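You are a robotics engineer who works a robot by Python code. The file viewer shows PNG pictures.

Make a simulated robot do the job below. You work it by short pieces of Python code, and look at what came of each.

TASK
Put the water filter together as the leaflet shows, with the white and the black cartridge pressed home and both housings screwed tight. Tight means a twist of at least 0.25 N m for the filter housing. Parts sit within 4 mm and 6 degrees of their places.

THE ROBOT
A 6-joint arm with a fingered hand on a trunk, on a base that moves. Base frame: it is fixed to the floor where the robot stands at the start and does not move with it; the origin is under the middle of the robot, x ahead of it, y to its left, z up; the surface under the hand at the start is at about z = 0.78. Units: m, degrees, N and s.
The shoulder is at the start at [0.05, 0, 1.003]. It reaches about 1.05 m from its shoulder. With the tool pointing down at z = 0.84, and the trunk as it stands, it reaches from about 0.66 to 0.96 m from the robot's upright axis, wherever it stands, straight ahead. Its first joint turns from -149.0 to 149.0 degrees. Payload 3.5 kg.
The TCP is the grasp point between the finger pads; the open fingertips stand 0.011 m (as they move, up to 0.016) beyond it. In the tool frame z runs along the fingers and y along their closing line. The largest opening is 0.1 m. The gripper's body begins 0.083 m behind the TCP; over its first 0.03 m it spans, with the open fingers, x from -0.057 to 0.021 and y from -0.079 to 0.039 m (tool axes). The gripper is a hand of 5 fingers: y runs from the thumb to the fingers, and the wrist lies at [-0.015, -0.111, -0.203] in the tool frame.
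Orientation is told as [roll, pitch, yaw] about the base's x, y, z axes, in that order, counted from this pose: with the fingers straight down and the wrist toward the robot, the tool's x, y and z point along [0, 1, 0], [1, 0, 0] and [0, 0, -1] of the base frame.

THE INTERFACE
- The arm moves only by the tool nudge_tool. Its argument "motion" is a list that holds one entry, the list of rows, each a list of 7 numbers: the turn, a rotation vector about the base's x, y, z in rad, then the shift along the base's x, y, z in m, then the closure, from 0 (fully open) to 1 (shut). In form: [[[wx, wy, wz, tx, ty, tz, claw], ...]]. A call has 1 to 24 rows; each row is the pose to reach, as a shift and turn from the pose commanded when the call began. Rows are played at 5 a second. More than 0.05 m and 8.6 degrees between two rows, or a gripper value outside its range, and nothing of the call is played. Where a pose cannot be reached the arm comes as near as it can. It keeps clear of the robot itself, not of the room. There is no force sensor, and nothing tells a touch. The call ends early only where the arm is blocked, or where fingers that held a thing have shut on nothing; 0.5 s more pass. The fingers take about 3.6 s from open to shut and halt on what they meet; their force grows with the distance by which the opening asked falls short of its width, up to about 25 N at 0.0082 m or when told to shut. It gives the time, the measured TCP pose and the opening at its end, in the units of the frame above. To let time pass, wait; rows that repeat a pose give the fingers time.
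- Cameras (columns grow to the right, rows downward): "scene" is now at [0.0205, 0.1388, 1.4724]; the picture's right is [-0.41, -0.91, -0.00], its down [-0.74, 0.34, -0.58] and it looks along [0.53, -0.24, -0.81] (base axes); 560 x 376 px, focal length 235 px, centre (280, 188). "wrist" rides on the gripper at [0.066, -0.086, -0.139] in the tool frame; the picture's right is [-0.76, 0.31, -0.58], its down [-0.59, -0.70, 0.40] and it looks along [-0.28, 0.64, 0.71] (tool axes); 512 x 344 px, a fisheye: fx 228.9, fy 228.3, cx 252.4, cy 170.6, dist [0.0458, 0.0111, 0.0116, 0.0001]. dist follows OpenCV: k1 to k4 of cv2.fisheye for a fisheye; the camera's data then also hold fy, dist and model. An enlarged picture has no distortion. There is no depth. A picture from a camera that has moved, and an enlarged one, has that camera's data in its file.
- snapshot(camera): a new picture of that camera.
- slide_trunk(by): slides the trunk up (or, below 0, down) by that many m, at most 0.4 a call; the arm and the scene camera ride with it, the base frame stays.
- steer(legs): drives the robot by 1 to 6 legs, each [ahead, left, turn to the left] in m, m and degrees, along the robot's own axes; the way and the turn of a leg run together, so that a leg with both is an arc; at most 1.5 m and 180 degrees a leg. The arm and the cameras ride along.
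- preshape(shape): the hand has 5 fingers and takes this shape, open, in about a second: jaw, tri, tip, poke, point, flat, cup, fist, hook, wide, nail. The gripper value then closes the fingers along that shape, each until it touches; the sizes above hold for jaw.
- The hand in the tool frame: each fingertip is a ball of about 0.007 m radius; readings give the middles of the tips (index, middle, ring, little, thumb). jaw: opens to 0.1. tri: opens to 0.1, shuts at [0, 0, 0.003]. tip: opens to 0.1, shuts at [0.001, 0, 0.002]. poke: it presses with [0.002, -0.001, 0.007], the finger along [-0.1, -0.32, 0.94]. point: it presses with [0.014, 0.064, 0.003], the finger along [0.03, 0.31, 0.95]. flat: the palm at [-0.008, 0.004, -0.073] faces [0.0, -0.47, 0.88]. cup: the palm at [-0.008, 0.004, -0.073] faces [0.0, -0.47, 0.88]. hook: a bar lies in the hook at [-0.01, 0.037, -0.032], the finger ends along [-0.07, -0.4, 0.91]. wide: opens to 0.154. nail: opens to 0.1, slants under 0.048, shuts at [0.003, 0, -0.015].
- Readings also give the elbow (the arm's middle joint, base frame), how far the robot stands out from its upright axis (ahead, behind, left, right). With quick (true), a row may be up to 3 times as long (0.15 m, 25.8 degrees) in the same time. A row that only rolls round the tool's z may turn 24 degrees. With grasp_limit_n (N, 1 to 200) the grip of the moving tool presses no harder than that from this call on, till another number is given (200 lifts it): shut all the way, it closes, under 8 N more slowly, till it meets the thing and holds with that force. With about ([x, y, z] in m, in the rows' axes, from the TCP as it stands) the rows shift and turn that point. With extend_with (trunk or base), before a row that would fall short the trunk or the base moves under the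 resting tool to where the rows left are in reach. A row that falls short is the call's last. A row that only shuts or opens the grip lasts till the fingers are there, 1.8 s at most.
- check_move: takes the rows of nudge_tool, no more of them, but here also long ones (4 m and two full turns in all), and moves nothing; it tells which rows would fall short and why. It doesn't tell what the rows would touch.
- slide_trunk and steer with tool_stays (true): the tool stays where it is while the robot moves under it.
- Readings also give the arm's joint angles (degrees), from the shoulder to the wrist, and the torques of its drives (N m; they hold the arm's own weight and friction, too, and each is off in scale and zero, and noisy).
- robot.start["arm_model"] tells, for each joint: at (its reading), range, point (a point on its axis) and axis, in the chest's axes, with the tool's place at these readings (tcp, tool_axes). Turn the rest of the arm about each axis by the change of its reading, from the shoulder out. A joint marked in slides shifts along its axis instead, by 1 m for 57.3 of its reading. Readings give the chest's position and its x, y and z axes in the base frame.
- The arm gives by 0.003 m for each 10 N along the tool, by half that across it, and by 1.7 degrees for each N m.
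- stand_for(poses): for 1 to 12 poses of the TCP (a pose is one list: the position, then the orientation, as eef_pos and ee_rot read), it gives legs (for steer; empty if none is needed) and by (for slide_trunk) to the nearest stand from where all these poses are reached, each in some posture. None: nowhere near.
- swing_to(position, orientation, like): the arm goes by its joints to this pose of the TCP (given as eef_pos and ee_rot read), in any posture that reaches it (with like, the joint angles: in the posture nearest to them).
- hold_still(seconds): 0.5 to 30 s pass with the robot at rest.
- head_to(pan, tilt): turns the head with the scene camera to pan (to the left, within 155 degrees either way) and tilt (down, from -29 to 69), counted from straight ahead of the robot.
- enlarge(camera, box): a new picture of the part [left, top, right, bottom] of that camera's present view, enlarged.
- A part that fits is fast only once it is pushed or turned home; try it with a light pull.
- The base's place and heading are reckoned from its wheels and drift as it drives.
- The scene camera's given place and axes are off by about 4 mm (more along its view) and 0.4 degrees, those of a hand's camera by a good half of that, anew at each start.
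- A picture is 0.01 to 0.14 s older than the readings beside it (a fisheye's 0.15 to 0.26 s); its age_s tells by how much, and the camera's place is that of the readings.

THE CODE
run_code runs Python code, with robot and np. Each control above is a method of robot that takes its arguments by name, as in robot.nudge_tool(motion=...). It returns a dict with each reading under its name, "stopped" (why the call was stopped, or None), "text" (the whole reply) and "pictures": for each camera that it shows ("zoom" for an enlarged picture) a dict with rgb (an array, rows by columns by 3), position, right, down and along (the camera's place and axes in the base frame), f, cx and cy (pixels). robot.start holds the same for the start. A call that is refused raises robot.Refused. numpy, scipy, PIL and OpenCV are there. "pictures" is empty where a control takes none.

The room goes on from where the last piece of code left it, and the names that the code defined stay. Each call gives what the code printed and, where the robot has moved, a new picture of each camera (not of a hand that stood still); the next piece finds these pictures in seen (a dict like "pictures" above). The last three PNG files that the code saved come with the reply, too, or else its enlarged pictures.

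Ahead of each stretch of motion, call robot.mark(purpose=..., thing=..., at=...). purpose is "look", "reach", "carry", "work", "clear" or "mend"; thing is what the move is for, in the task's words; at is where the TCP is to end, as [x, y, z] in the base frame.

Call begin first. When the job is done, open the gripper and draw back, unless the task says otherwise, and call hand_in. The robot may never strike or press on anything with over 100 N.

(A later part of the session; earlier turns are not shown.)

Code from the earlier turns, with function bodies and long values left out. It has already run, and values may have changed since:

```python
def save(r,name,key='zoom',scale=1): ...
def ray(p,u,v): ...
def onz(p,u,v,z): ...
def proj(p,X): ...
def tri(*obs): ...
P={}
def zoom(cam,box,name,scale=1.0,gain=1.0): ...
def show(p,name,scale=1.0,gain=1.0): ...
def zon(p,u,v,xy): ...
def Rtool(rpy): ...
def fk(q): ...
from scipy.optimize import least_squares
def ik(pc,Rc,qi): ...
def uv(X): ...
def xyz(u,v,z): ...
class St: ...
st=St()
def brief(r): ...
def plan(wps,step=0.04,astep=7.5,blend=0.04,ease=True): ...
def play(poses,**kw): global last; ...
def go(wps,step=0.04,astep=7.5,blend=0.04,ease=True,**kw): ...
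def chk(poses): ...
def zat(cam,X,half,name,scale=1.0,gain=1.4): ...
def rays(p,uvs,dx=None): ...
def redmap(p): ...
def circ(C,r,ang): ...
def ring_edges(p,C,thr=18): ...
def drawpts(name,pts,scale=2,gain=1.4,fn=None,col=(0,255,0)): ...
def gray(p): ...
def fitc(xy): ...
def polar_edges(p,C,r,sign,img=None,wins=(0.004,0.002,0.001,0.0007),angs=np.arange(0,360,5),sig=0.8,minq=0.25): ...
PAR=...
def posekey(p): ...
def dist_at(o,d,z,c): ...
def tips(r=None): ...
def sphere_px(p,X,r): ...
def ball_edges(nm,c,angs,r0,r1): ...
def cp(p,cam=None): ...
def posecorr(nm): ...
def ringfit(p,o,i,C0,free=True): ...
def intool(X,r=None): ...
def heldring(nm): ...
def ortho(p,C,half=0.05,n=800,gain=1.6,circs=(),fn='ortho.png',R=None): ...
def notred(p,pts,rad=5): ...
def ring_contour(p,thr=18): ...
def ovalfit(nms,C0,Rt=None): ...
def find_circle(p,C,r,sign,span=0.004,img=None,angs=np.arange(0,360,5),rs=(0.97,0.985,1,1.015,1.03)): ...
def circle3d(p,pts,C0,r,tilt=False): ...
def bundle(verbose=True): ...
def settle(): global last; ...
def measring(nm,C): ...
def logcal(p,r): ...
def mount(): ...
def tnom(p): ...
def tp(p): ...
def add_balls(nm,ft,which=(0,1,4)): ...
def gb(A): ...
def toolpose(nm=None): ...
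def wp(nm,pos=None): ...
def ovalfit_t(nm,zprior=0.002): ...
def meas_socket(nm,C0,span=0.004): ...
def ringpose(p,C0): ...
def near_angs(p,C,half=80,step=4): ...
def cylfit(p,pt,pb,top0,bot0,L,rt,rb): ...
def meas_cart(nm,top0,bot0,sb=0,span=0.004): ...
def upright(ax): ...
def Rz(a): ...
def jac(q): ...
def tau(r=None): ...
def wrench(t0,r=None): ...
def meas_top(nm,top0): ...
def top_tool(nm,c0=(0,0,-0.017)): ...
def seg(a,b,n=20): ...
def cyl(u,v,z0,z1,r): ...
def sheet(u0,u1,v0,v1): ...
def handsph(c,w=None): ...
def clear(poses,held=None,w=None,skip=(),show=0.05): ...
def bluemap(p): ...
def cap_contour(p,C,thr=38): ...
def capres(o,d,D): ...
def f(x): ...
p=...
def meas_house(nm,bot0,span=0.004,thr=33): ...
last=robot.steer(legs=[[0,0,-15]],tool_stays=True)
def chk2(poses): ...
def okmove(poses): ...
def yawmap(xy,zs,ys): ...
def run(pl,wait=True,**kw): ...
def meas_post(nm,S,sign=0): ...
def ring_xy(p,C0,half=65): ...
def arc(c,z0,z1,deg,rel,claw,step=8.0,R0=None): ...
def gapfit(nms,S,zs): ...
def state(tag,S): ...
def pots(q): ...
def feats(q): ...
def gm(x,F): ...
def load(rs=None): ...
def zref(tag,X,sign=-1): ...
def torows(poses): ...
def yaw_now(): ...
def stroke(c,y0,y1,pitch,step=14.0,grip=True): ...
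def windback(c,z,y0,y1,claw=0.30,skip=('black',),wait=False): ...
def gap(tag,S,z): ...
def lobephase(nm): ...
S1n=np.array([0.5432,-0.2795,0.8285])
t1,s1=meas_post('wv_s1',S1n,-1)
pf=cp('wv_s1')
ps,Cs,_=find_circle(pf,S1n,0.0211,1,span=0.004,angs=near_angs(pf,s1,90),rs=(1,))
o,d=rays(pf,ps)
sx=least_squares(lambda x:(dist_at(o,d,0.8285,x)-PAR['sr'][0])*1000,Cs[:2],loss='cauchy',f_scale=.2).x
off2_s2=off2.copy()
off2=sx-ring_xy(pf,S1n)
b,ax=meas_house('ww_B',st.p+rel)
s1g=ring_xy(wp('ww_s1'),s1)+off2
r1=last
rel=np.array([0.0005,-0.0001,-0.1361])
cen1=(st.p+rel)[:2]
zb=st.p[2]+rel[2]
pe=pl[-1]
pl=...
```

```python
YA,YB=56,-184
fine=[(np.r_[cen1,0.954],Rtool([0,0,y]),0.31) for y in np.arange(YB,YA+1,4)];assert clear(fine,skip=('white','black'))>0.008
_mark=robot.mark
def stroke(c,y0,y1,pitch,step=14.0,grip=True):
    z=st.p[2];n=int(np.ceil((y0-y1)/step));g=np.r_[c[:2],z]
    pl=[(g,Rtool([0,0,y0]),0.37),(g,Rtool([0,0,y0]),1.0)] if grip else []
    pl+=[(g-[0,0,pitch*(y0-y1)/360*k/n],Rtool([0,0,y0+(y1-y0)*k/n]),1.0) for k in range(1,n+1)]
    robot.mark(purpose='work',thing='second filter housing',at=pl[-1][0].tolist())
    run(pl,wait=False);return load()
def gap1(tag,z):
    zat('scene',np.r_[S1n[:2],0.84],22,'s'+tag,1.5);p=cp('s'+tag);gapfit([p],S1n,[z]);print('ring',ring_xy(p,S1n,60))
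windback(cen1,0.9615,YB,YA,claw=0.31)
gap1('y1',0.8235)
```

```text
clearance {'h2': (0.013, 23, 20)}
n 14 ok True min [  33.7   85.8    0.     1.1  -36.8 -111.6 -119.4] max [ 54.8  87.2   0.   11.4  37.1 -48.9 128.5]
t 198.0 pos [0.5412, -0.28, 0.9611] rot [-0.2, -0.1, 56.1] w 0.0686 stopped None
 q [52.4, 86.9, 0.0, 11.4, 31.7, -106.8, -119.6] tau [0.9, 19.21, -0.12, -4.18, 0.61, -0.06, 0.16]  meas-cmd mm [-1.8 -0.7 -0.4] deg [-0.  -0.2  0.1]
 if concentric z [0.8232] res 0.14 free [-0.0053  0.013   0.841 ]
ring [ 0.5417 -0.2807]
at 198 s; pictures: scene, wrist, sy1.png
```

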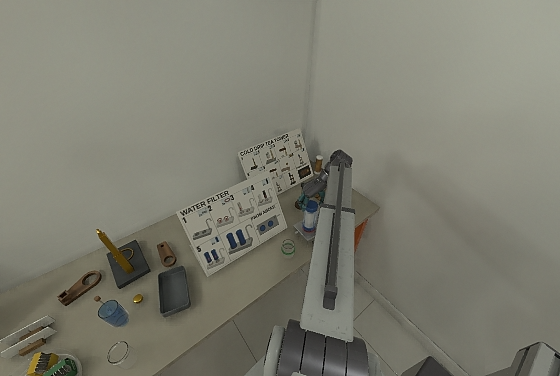

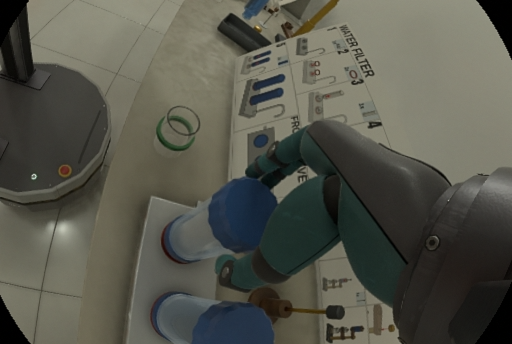

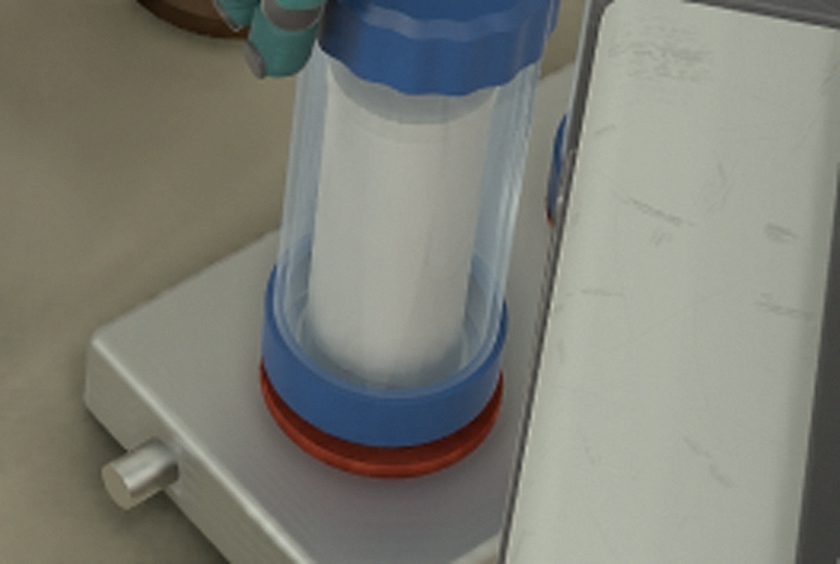

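```python
tot=181
for i in range(3):
    w=stroke(cen1,YA,YB,0.003);tot+=YA-YB
    if w[5]>0.25 or np.linalg.norm(w[:3])>10: print('stop');break
    windback(cen1,st.p[2],YB,YA,claw=0.31);gap1('z1',0.8232-0.002*(i+1))
print(tot)
```

```text
n 20 ok True min [  33.7   85.7    0.     1.2  -37.  -111.5 -119.4] max [ 54.8  86.9   0.   11.4  37.1 -48.8 128.6]
t 203.6 pos [0.5415, -0.2796, 0.9603] rot [0.3, -0.1, 175.6] w 0.0479 stopped None
 q [35.7, 86.7, 0.0, 10.9, -28.1, -111.5, 129.0] tau [0.64, 17.96, -0.09, -4.94, -0.45, -0.68, 0.13]  meas-cmd mm [-1.5 -0.3  0.8] deg [-0.3  0.1 -0.4]
 on hand F [ 0.9 -2.6  1.2] M [ 0.05 -0.13  0.06] sd Mz 0.06
n 13 ok True min [  33.7   85.6    0.     1.2  -36.8 -111.5 -119.5] max [ 54.8  86.8   0.   11.4  37.1 -48.7 128.6]
t 207.7 pos [0.5413, -0.2794, 0.9609] rot [-0.3, 0.2, 55.9] w 0.0684 stopped None
 q [52.3, 86.8, 0.0, 11.4, 31.5, -106.2, -119.7] tau [0.52, 19.7, 0.04, -2.34, 0.55, -0.08, 0.12]  meas-cmd mm [-1.7 -0.1  1.4] deg [-0.3 -0.1 -0.1]
 if concentric z [0.8212] res 0.15 free [-0.0054  0.0133  0.8395]
ring [ 0.5417 -0.2806]
n 20 ok True min [  33.7   85.5    0.     1.2  -37.  -111.3 -119.5] max [ 54.8  86.8   0.   11.4  37.1 -48.6 128.7]
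t 212.5 pos [0.543, -0.2792, 0.9579] rot [0.6, 0.4, 176.0] w 0.0484 stopped None
 q [35.7, 86.6, 0.0, 10.9, -28.1, -110.8, 129.0] tau [2.13, 17.37, -0.3, -2.0, -0.62, 0.18, 0.18]  meas-cmd mm [-0.   0.1  0.4] deg [-0.6 -0.4 -0. ]
 on hand F [1.3 1.5 3.4] M [-0.06  0.09  0.08] sd Mz 0.06
n 13 ok True min [  33.9   85.2    0.     1.2  -36.8 -111.2 -119.8] max [ 55.   86.5   0.   11.4  37.1 -48.3 128.6]
t 216.7 pos [0.5423, -0.2807, 0.9576] rot [0.1, 0.2, 56.1] w 0.0682 stopped None
 q [52.2, 86.7, 0.0, 11.5, 31.4, -106.5, -119.7] tau [0.54, 19.5, 0.08, -2.16, 0.55, -0.14, 0.15]  meas-cmd mm [-0.7 -1.4  0.1] deg [-0.1  0.2  0.1]
 if concentric z [0.8193] res 0.1 free [-0.0024  0.0071  0.8288]
ring [ 0.5418 -0.2806]
n 20 ok True min [  33.8   85.2    0.     1.2  -37.  -111.1 -119.7] max [ 54.9  86.5   0.   11.5  37.1 -48.3 128.7]
t 222.2 pos [0.5426, -0.2788, 0.9571] rot [-0.1, 0.2, 175.7] w 0.0509 stopped None
 q [35.8, 86.5, 0.0, 10.9, -27.8, -111.1, 128.9] tau [2.05, 19.87, -0.1, -4.38, -0.99, -0.5, 0.1]  meas-cmd mm [-0.4  0.5  1.6] deg [ 0.1 -0.2 -0.3]
 on hand F [ 2.4 -0.3 -1.5] M [-0.07  0.11 -0.03] sd Mz 0.06
n 13 ok True min [  33.8   85.1    0.     1.2  -36.8 -111.1 -119.8] max [ 55.   86.4   0.   11.4  37.1 -48.2 128.6]
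t 226.3 pos [0.5424, -0.2796, 0.9558] rot [-0.2, 0.1, 55.9] w 0.0667 stopped None
 q [52.3, 86.5, 0.0, 11.4, 31.5, -106.1, -119.9] tau [0.92, 18.9, -0.45, -3.1, 0.66, -0.15, 0.13]  meas-cmd mm [-0.6 -0.3  0.3] deg [-0.2 -0.1 -0.1]
 if concentric z [0.8175] res 0.16 free [-0.0029  0.0079  0.8282]
ring [ 0.5417 -0.2806]
901
at 226 s; pictures: scene, wrist, sz1.png
```

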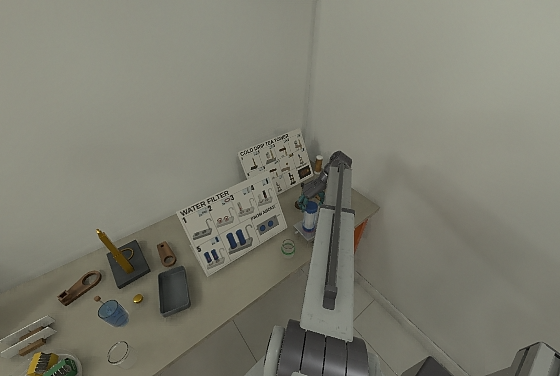

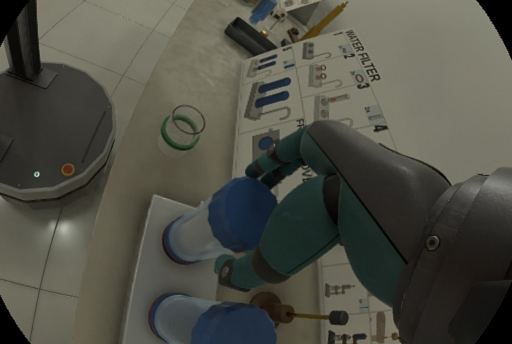

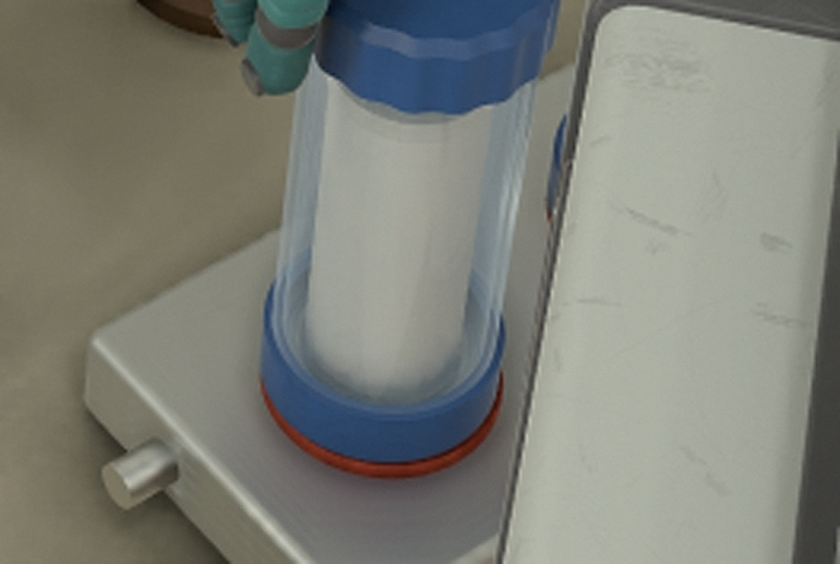

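```python
y=YA-150;w=stroke(cen1,YA,y,0.003)
while y>YB and w[5]<0.45:
    y1=max(YB,y-(15 if w[5]<0.2 else 8));w=stroke(cen1,y,y1,0.003,step=7.5,grip=False);y=y1
print('yaw',y,'total',tot+YA-y)
r1=last;settle();load([r1,last]);zat('wrist',st.p-[0,0,0.05],80,'wz_B',1.5);print(last['fingertips'])
```

```text
n 13 ok True min [  38.7   85.     0.     1.2  -27.2 -106.3 -119.8] max [ 54.9  86.4   0.   11.4  37.1 -48.4  49.1]
t 229.7 pos [0.5429, -0.2788, 0.9543] rot [0.3, 0.3, -94.0] w 0.0493 stopped None
 q [38.7, 85.2, 0.0, 2.0, -27.0, -58.4, 49.1] tau [2.38, 17.28, 0.08, -1.87, -1.34, 1.19, 0.2]  meas-cmd mm [-0.1  0.5  0. ] deg [ 0.3 -0.3 -0. ]
 on hand F [ 1.   2.5 -1. ] M [ 0.29 -0.14  0.16] sd Mz 0.09
n 2 ok True min [ 36.3  85.1   0.    2.6 -33.4 -67.2  58. ] max [ 37.4  85.2   0.    3.2 -30.8 -62.5  65.9]
t 230.6 pos [0.5433, -0.2789, 0.9543] rot [0.4, 0.3, -109.2] w 0.049 stopped None
 q [36.3, 85.4, 0.0, 3.2, -33.1, -67.4, 66.1] tau [2.68, 17.18, -0.07, -1.13, -1.56, 0.95, 0.22]  meas-cmd mm [0.3 0.4 0.2] deg [ 0.2 -0.5 -0.2]
 on hand F [ 1.1  3.5 -0.1] M [ 0.18 -0.15  0.12] sd Mz 0.07
n 2 ok True min [ 34.7  85.3   0.    3.8 -36.5 -76.9  73.3] max [ 35.4  85.4   0.    4.6 -35.3 -72.   80.1]
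t 231.3 pos [0.5422, -0.2774, 0.9548] rot [0.1, 0.4, -124.1] w 0.0486 stopped None
 q [34.7, 85.6, 0.0, 4.6, -36.1, -77.0, 80.0] tau [3.37, 17.56, -0.33, -4.95, -1.8, 0.27, 0.17]  meas-cmd mm [-0.8  1.9  0.8] deg [ 0.3 -0.3 -0.1]
 on hand F [ 4.2  1.1 -1.1] M [ 0.28  0.11 -0.08] sd Mz 0.06
n 2 ok True min [ 33.9  85.5   0.    5.4 -37.  -86.5  86.5] max [ 34.2  85.6   0.    6.2 -37.  -81.7  92.6]
t 232.1 pos [0.5443, -0.2794, 0.9553] rot [0.1, 0.3, -138.9] w 0.0486 stopped None
 q [33.8, 85.8, 0.0, 6.2, -36.8, -86.5, 92.5] tau [2.66, 17.16, 0.07, -5.52, -1.51, -0.48, 0.23]  meas-cmd mm [ 1.3 -0.1  1.4] deg [ 0.1 -0.3  0.1]
 on hand F [ 3.3 -0.6 -0.4] M [ 0.11 -0.22  0.24] sd Mz 0.06
n 2 ok True min [ 33.7  85.8   0.    6.6 -36.9 -91.6  95.9] max [ 33.7  85.9   0.    7.1 -36.5 -89.2  99. ]
t 233.0 pos [0.5449, -0.2809, 0.9547] rot [0.2, 0.1, -146.3] w 0.0483 stopped None
 q [33.7, 85.9, 0.0, 7.0, -36.5, -90.9, 98.4] tau [2.54, 17.04, -0.2, -7.35, -1.25, -0.86, 0.34]  meas-cmd mm [ 1.9 -1.6  0.9] deg [-0.1 -0.2  0.7]
 on hand F [ 4.  -2.5 -0.3] M [ 0.2  -0.04  0.31] sd Mz 0.06
n 2 ok True min [ 33.7  85.9   0.    7.5 -36.1 -96.3 102.2] max [ 33.8  86.    0.    8.  -35.5 -94.  105.3]
t 233.8 pos [0.5449, -0.2811, 0.9548] rot [0.4, 0.0, -154.0] w 0.0477 stopped None
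 q [33.8, 85.9, 0.0, 7.9, -35.8, -95.4, 104.9] tau [2.89, 18.24, 0.01, -6.96, -1.11, -1.06, 0.7]  meas-cmd mm [ 1.9 -1.8  1.1] deg [-0.4 -0.2  1. ]
 on hand F [ 3.7 -2.2 -1.5] M [0.07 0.13 0.72] sd Mz 0.06
yaw -155 total 1112
t 234.3 pos [0.5447, -0.2809, 0.9548] rot [0.4, 0.1, -153.9] w 0.0476 stopped None
 q [33.8, 86.0, 0.0, 7.8, -35.8, -95.4, 104.7] tau [2.78, 17.86, -0.2, -5.68, -1.13, -0.82, 0.65]  meas-cmd mm [ 1.7 -1.6  1.1] deg [-0.3 -0.3  1.1]
 on hand F [ 3.3 -1.7 -1. ] M [0.06 0.08 0.7 ] sd Mz 0.06
[[0.0085, 0.0332, 0.0045], [-0.0069, 0.0346, 0.0033], [-0.0229, -0.0187, -0.0551], [-0.031, -0.0164, -0.0621], [-0.0041, -0.032, 0.0035]]
at 234 s; pictures: scene, wrist, wz_B.png
```

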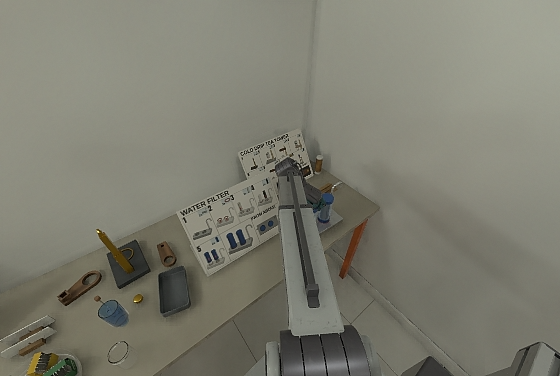

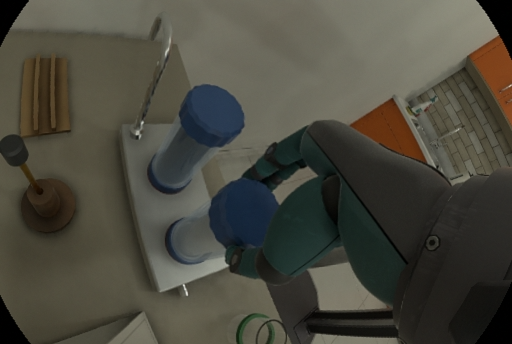

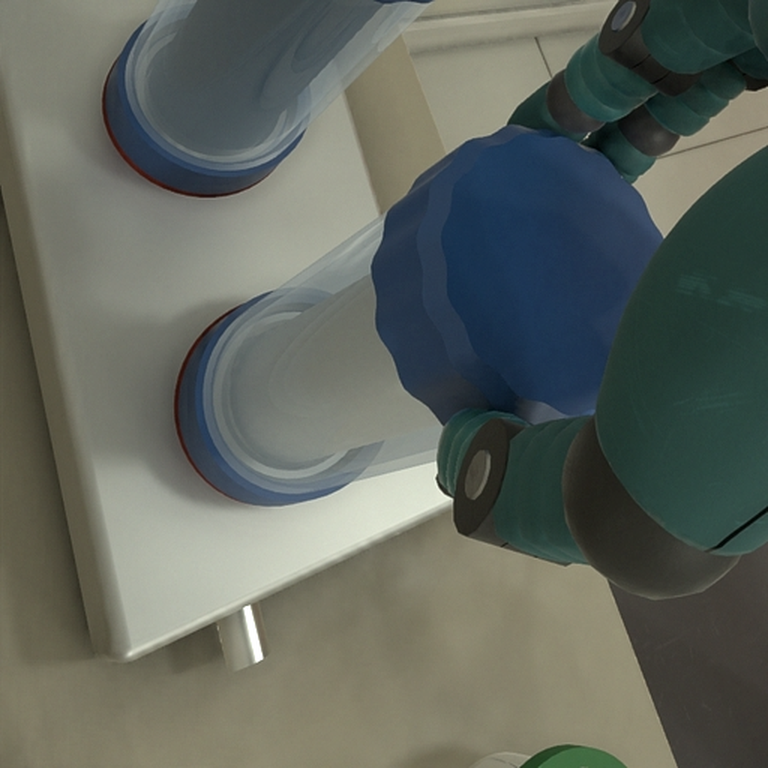

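```python
end=xyz(0.60,0.13,1.08)
robot.mark(purpose='clear',thing='second filter housing',at=end.tolist())
play([(st.p.copy(),st.R,0.29)])
assert last['gripper_width']>0.064
pl=plan([(st.p+[0,0,0.06],None,0.27),(end,[0,0,-125],0.0)],step=0.04,blend=0.03)
assert clear(pl,skip=('white','black'))>0.01
run(pl)
zat('scene',[0.53,-0.325,0.88],42,'s_final',2)
zat('scene',[0.53,-0.325,0.82],22,'s_final2',2);p=cp('s_final2')
gapfit([p],S1n,[0.816]);o_=off2;off2=off2_s2;gapfit([p],np.array([0.5135,-0.371,0.8285]),[0.816]);off2=o_
zoom('scene',[60,110,400,340],'s_all',2,1.4);
```

```text
t 235.9 pos [0.5421, -0.2782, 0.9536] rot [0.2, 0.1, -155.1] w 0.0708 stopped None
 q [33.9, 85.9, 0.0, 7.9, -35.5, -96.1, 105.5] tau [0.98, 18.59, -0.06, -2.85, -0.79, 0.26, 0.11]  meas-cmd mm [-0.9  1.1 -0.1] deg [-0.1 -0.2 -0.1]
clearance {'h2': (0.029, 0, 15)}
n 9 ok True min [   9.    87.9    0.     0.   -37.6 -104.5   92.7] max [ 33.8  99.9   0.    7.9 -35.7 -97.9 104.2]
Traceback (most recent call last):
  File "code93", line 7, in <module>
    run(pl)
    ~~~^^^^
  File "code69", line 3, in run
    t=chk2(pl)['text'];assert 'every row is in reach' in t,t
                              ^^^^^^^^^^^^^^^^^^^^^^^^^^^^
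AssertionError: would fall short: row 9 (row 9: joint 3 at its end (1 is at the shoulder); short by 0.007 m and 1.0 degrees; the last pose is in reach with the trunk moved by -0.05 m; with extend_with the robot looks for a place from which the rows are in reach)
fingertips at the last pose, as now bent (base frame): [[0.593, -0.085, 1.077], [0.579, -0.076, 1.076], [0.601, -0.019, 1.121], [0.593, -0.014, 1.13], [0.636, -0.01, 1.077]]
at 236 s; pictures: scene, wrist
```

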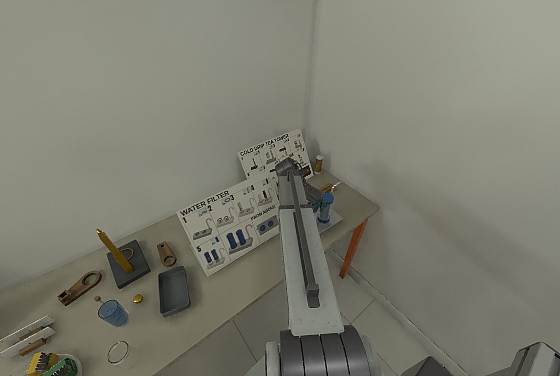

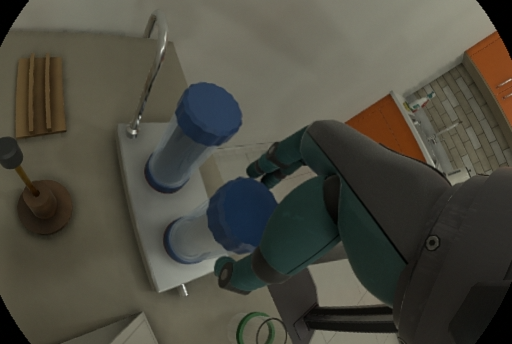

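```python
end=xyz(0.63,0.11,1.08)
robot.mark(purpose='clear',thing='second filter housing',at=end.tolist())
pl=plan([(st.p+[0,0,0.06],None,0.27),(end,[0,0,-128],0.0)],step=0.04,blend=0.03)
assert clear(pl,skip=('white','black'))>0.01
run(pl)
zat('scene',[0.53,-0.325,0.88],42,'s_final',2)
zat('scene',[0.53,-0.325,0.82],22,'s_final2',2);p=cp('s_final2')
gapfit([p],S1n,[0.816]);o_=off2;off2=off2_s2;gapfit([p],np.array([0.5135,-0.371,0.8285]),[0.816]);off2=o_
zoom('scene',[60,110,400,340],'s_all',2,1.4);
```

```text
clearance {'h2': (0.029, 0, 15)}
n 9 ok True min [  10.8   87.8    0.     2.2  -37.4 -104.6   94.1] max [ 33.8  99.2   0.    7.9 -35.7 -97.8 104.3]
t 239.0 pos [0.6315, -0.0724, 1.0798] rot [0.1, 0.3, -128.0] w 0.0999 stopped None
 q [11.0, 99.2, 0.0, 2.1, -37.1, -104.5, 93.9] tau [0.92, 15.34, -0.01, 3.75, -0.73, 0.41, 0.14]  meas-cmd mm [-3.8  1.1 -0.2] deg [ 0.2 -0.3 -0. ]
t 239.5 pos [0.6315, -0.0723, 1.0798] rot [0.1, 0.3, -128.0] w 0.0999 stopped None
 q [11.0, 99.2, 0.0, 2.1, -37.2, -104.5, 93.9] tau [0.75, 15.08, -0.19, 3.44, -0.85, 0.34, 0.15]  meas-cmd mm [-3.8  1.2 -0.2] deg [ 0.2 -0.3 -0. ]
 if concentric z [0.8163] res 0.08 free [-0.0006  0.0035  0.8207]
 if concentric z [0.8163] res 0.09 free [-0.0005  0.0038  0.8207]
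at 240 s; pictures: scene, wrist, s_final.png, s_final2.png, s_all.png
```

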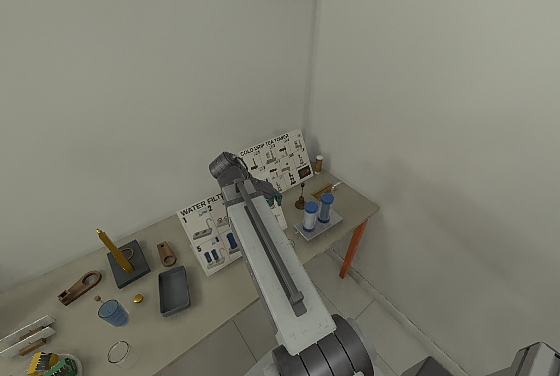

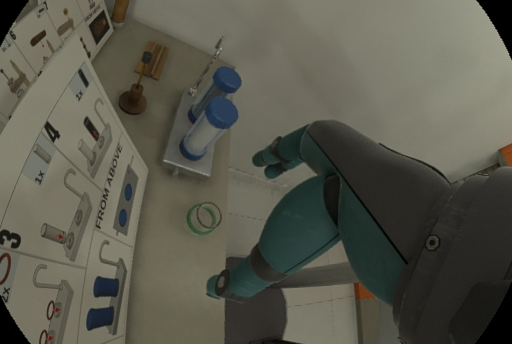

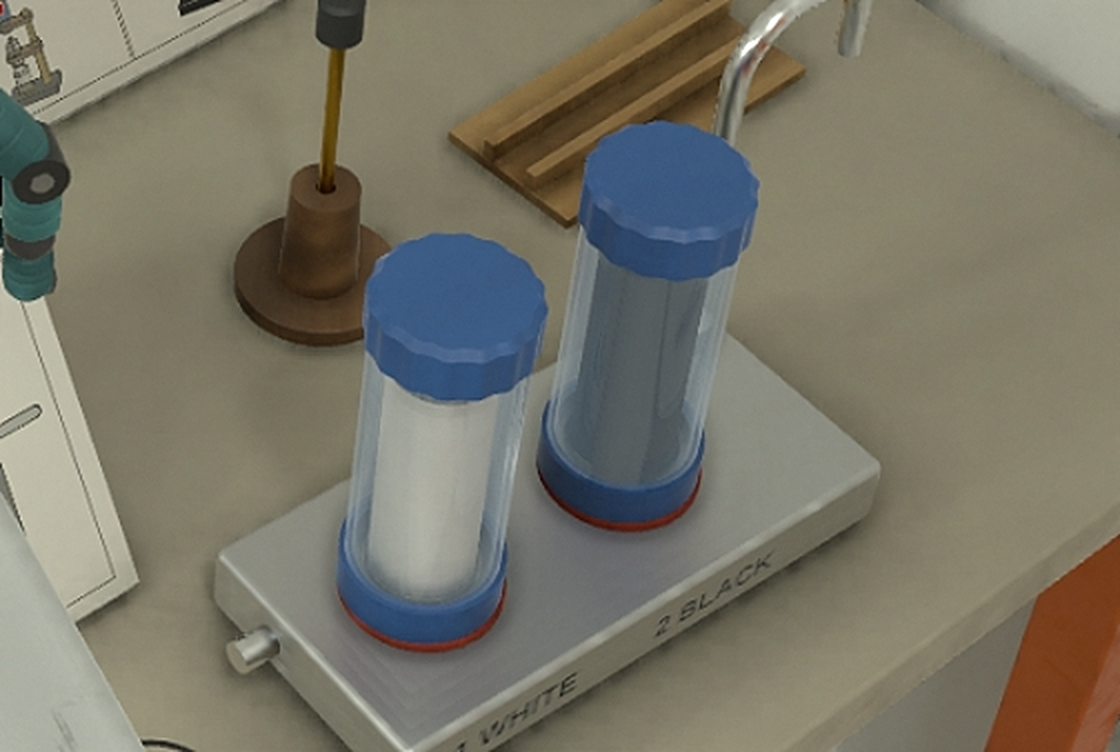

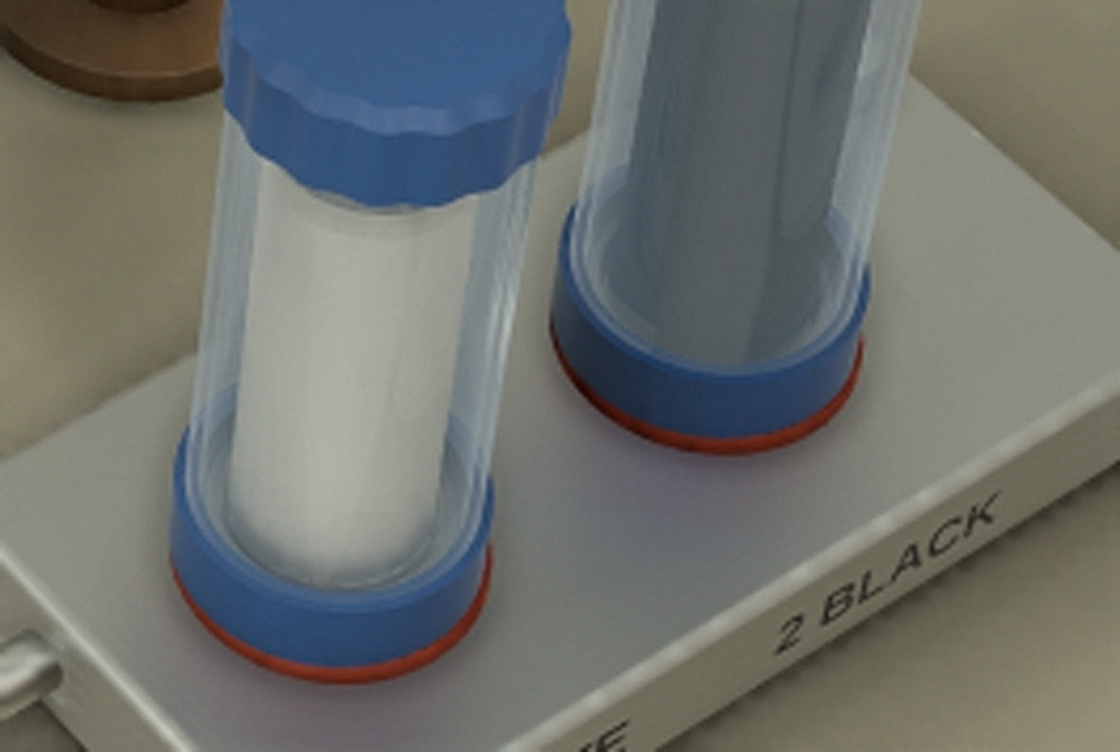

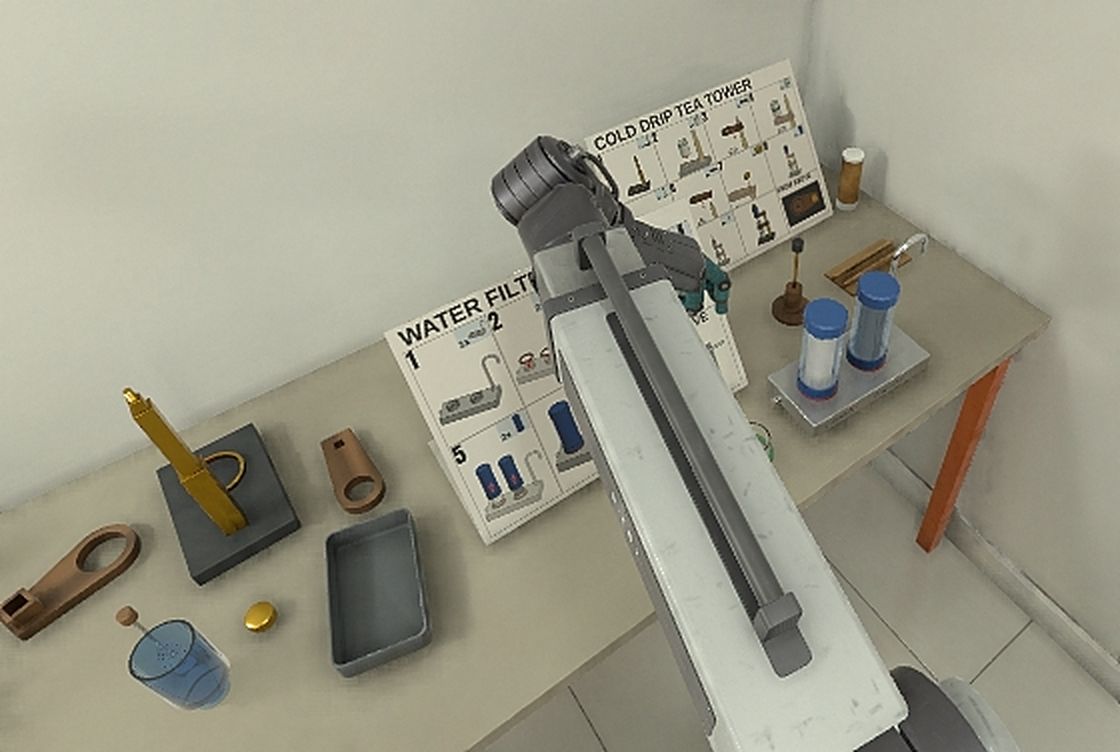

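Request:
hand_in()

```text
Handed in.
```

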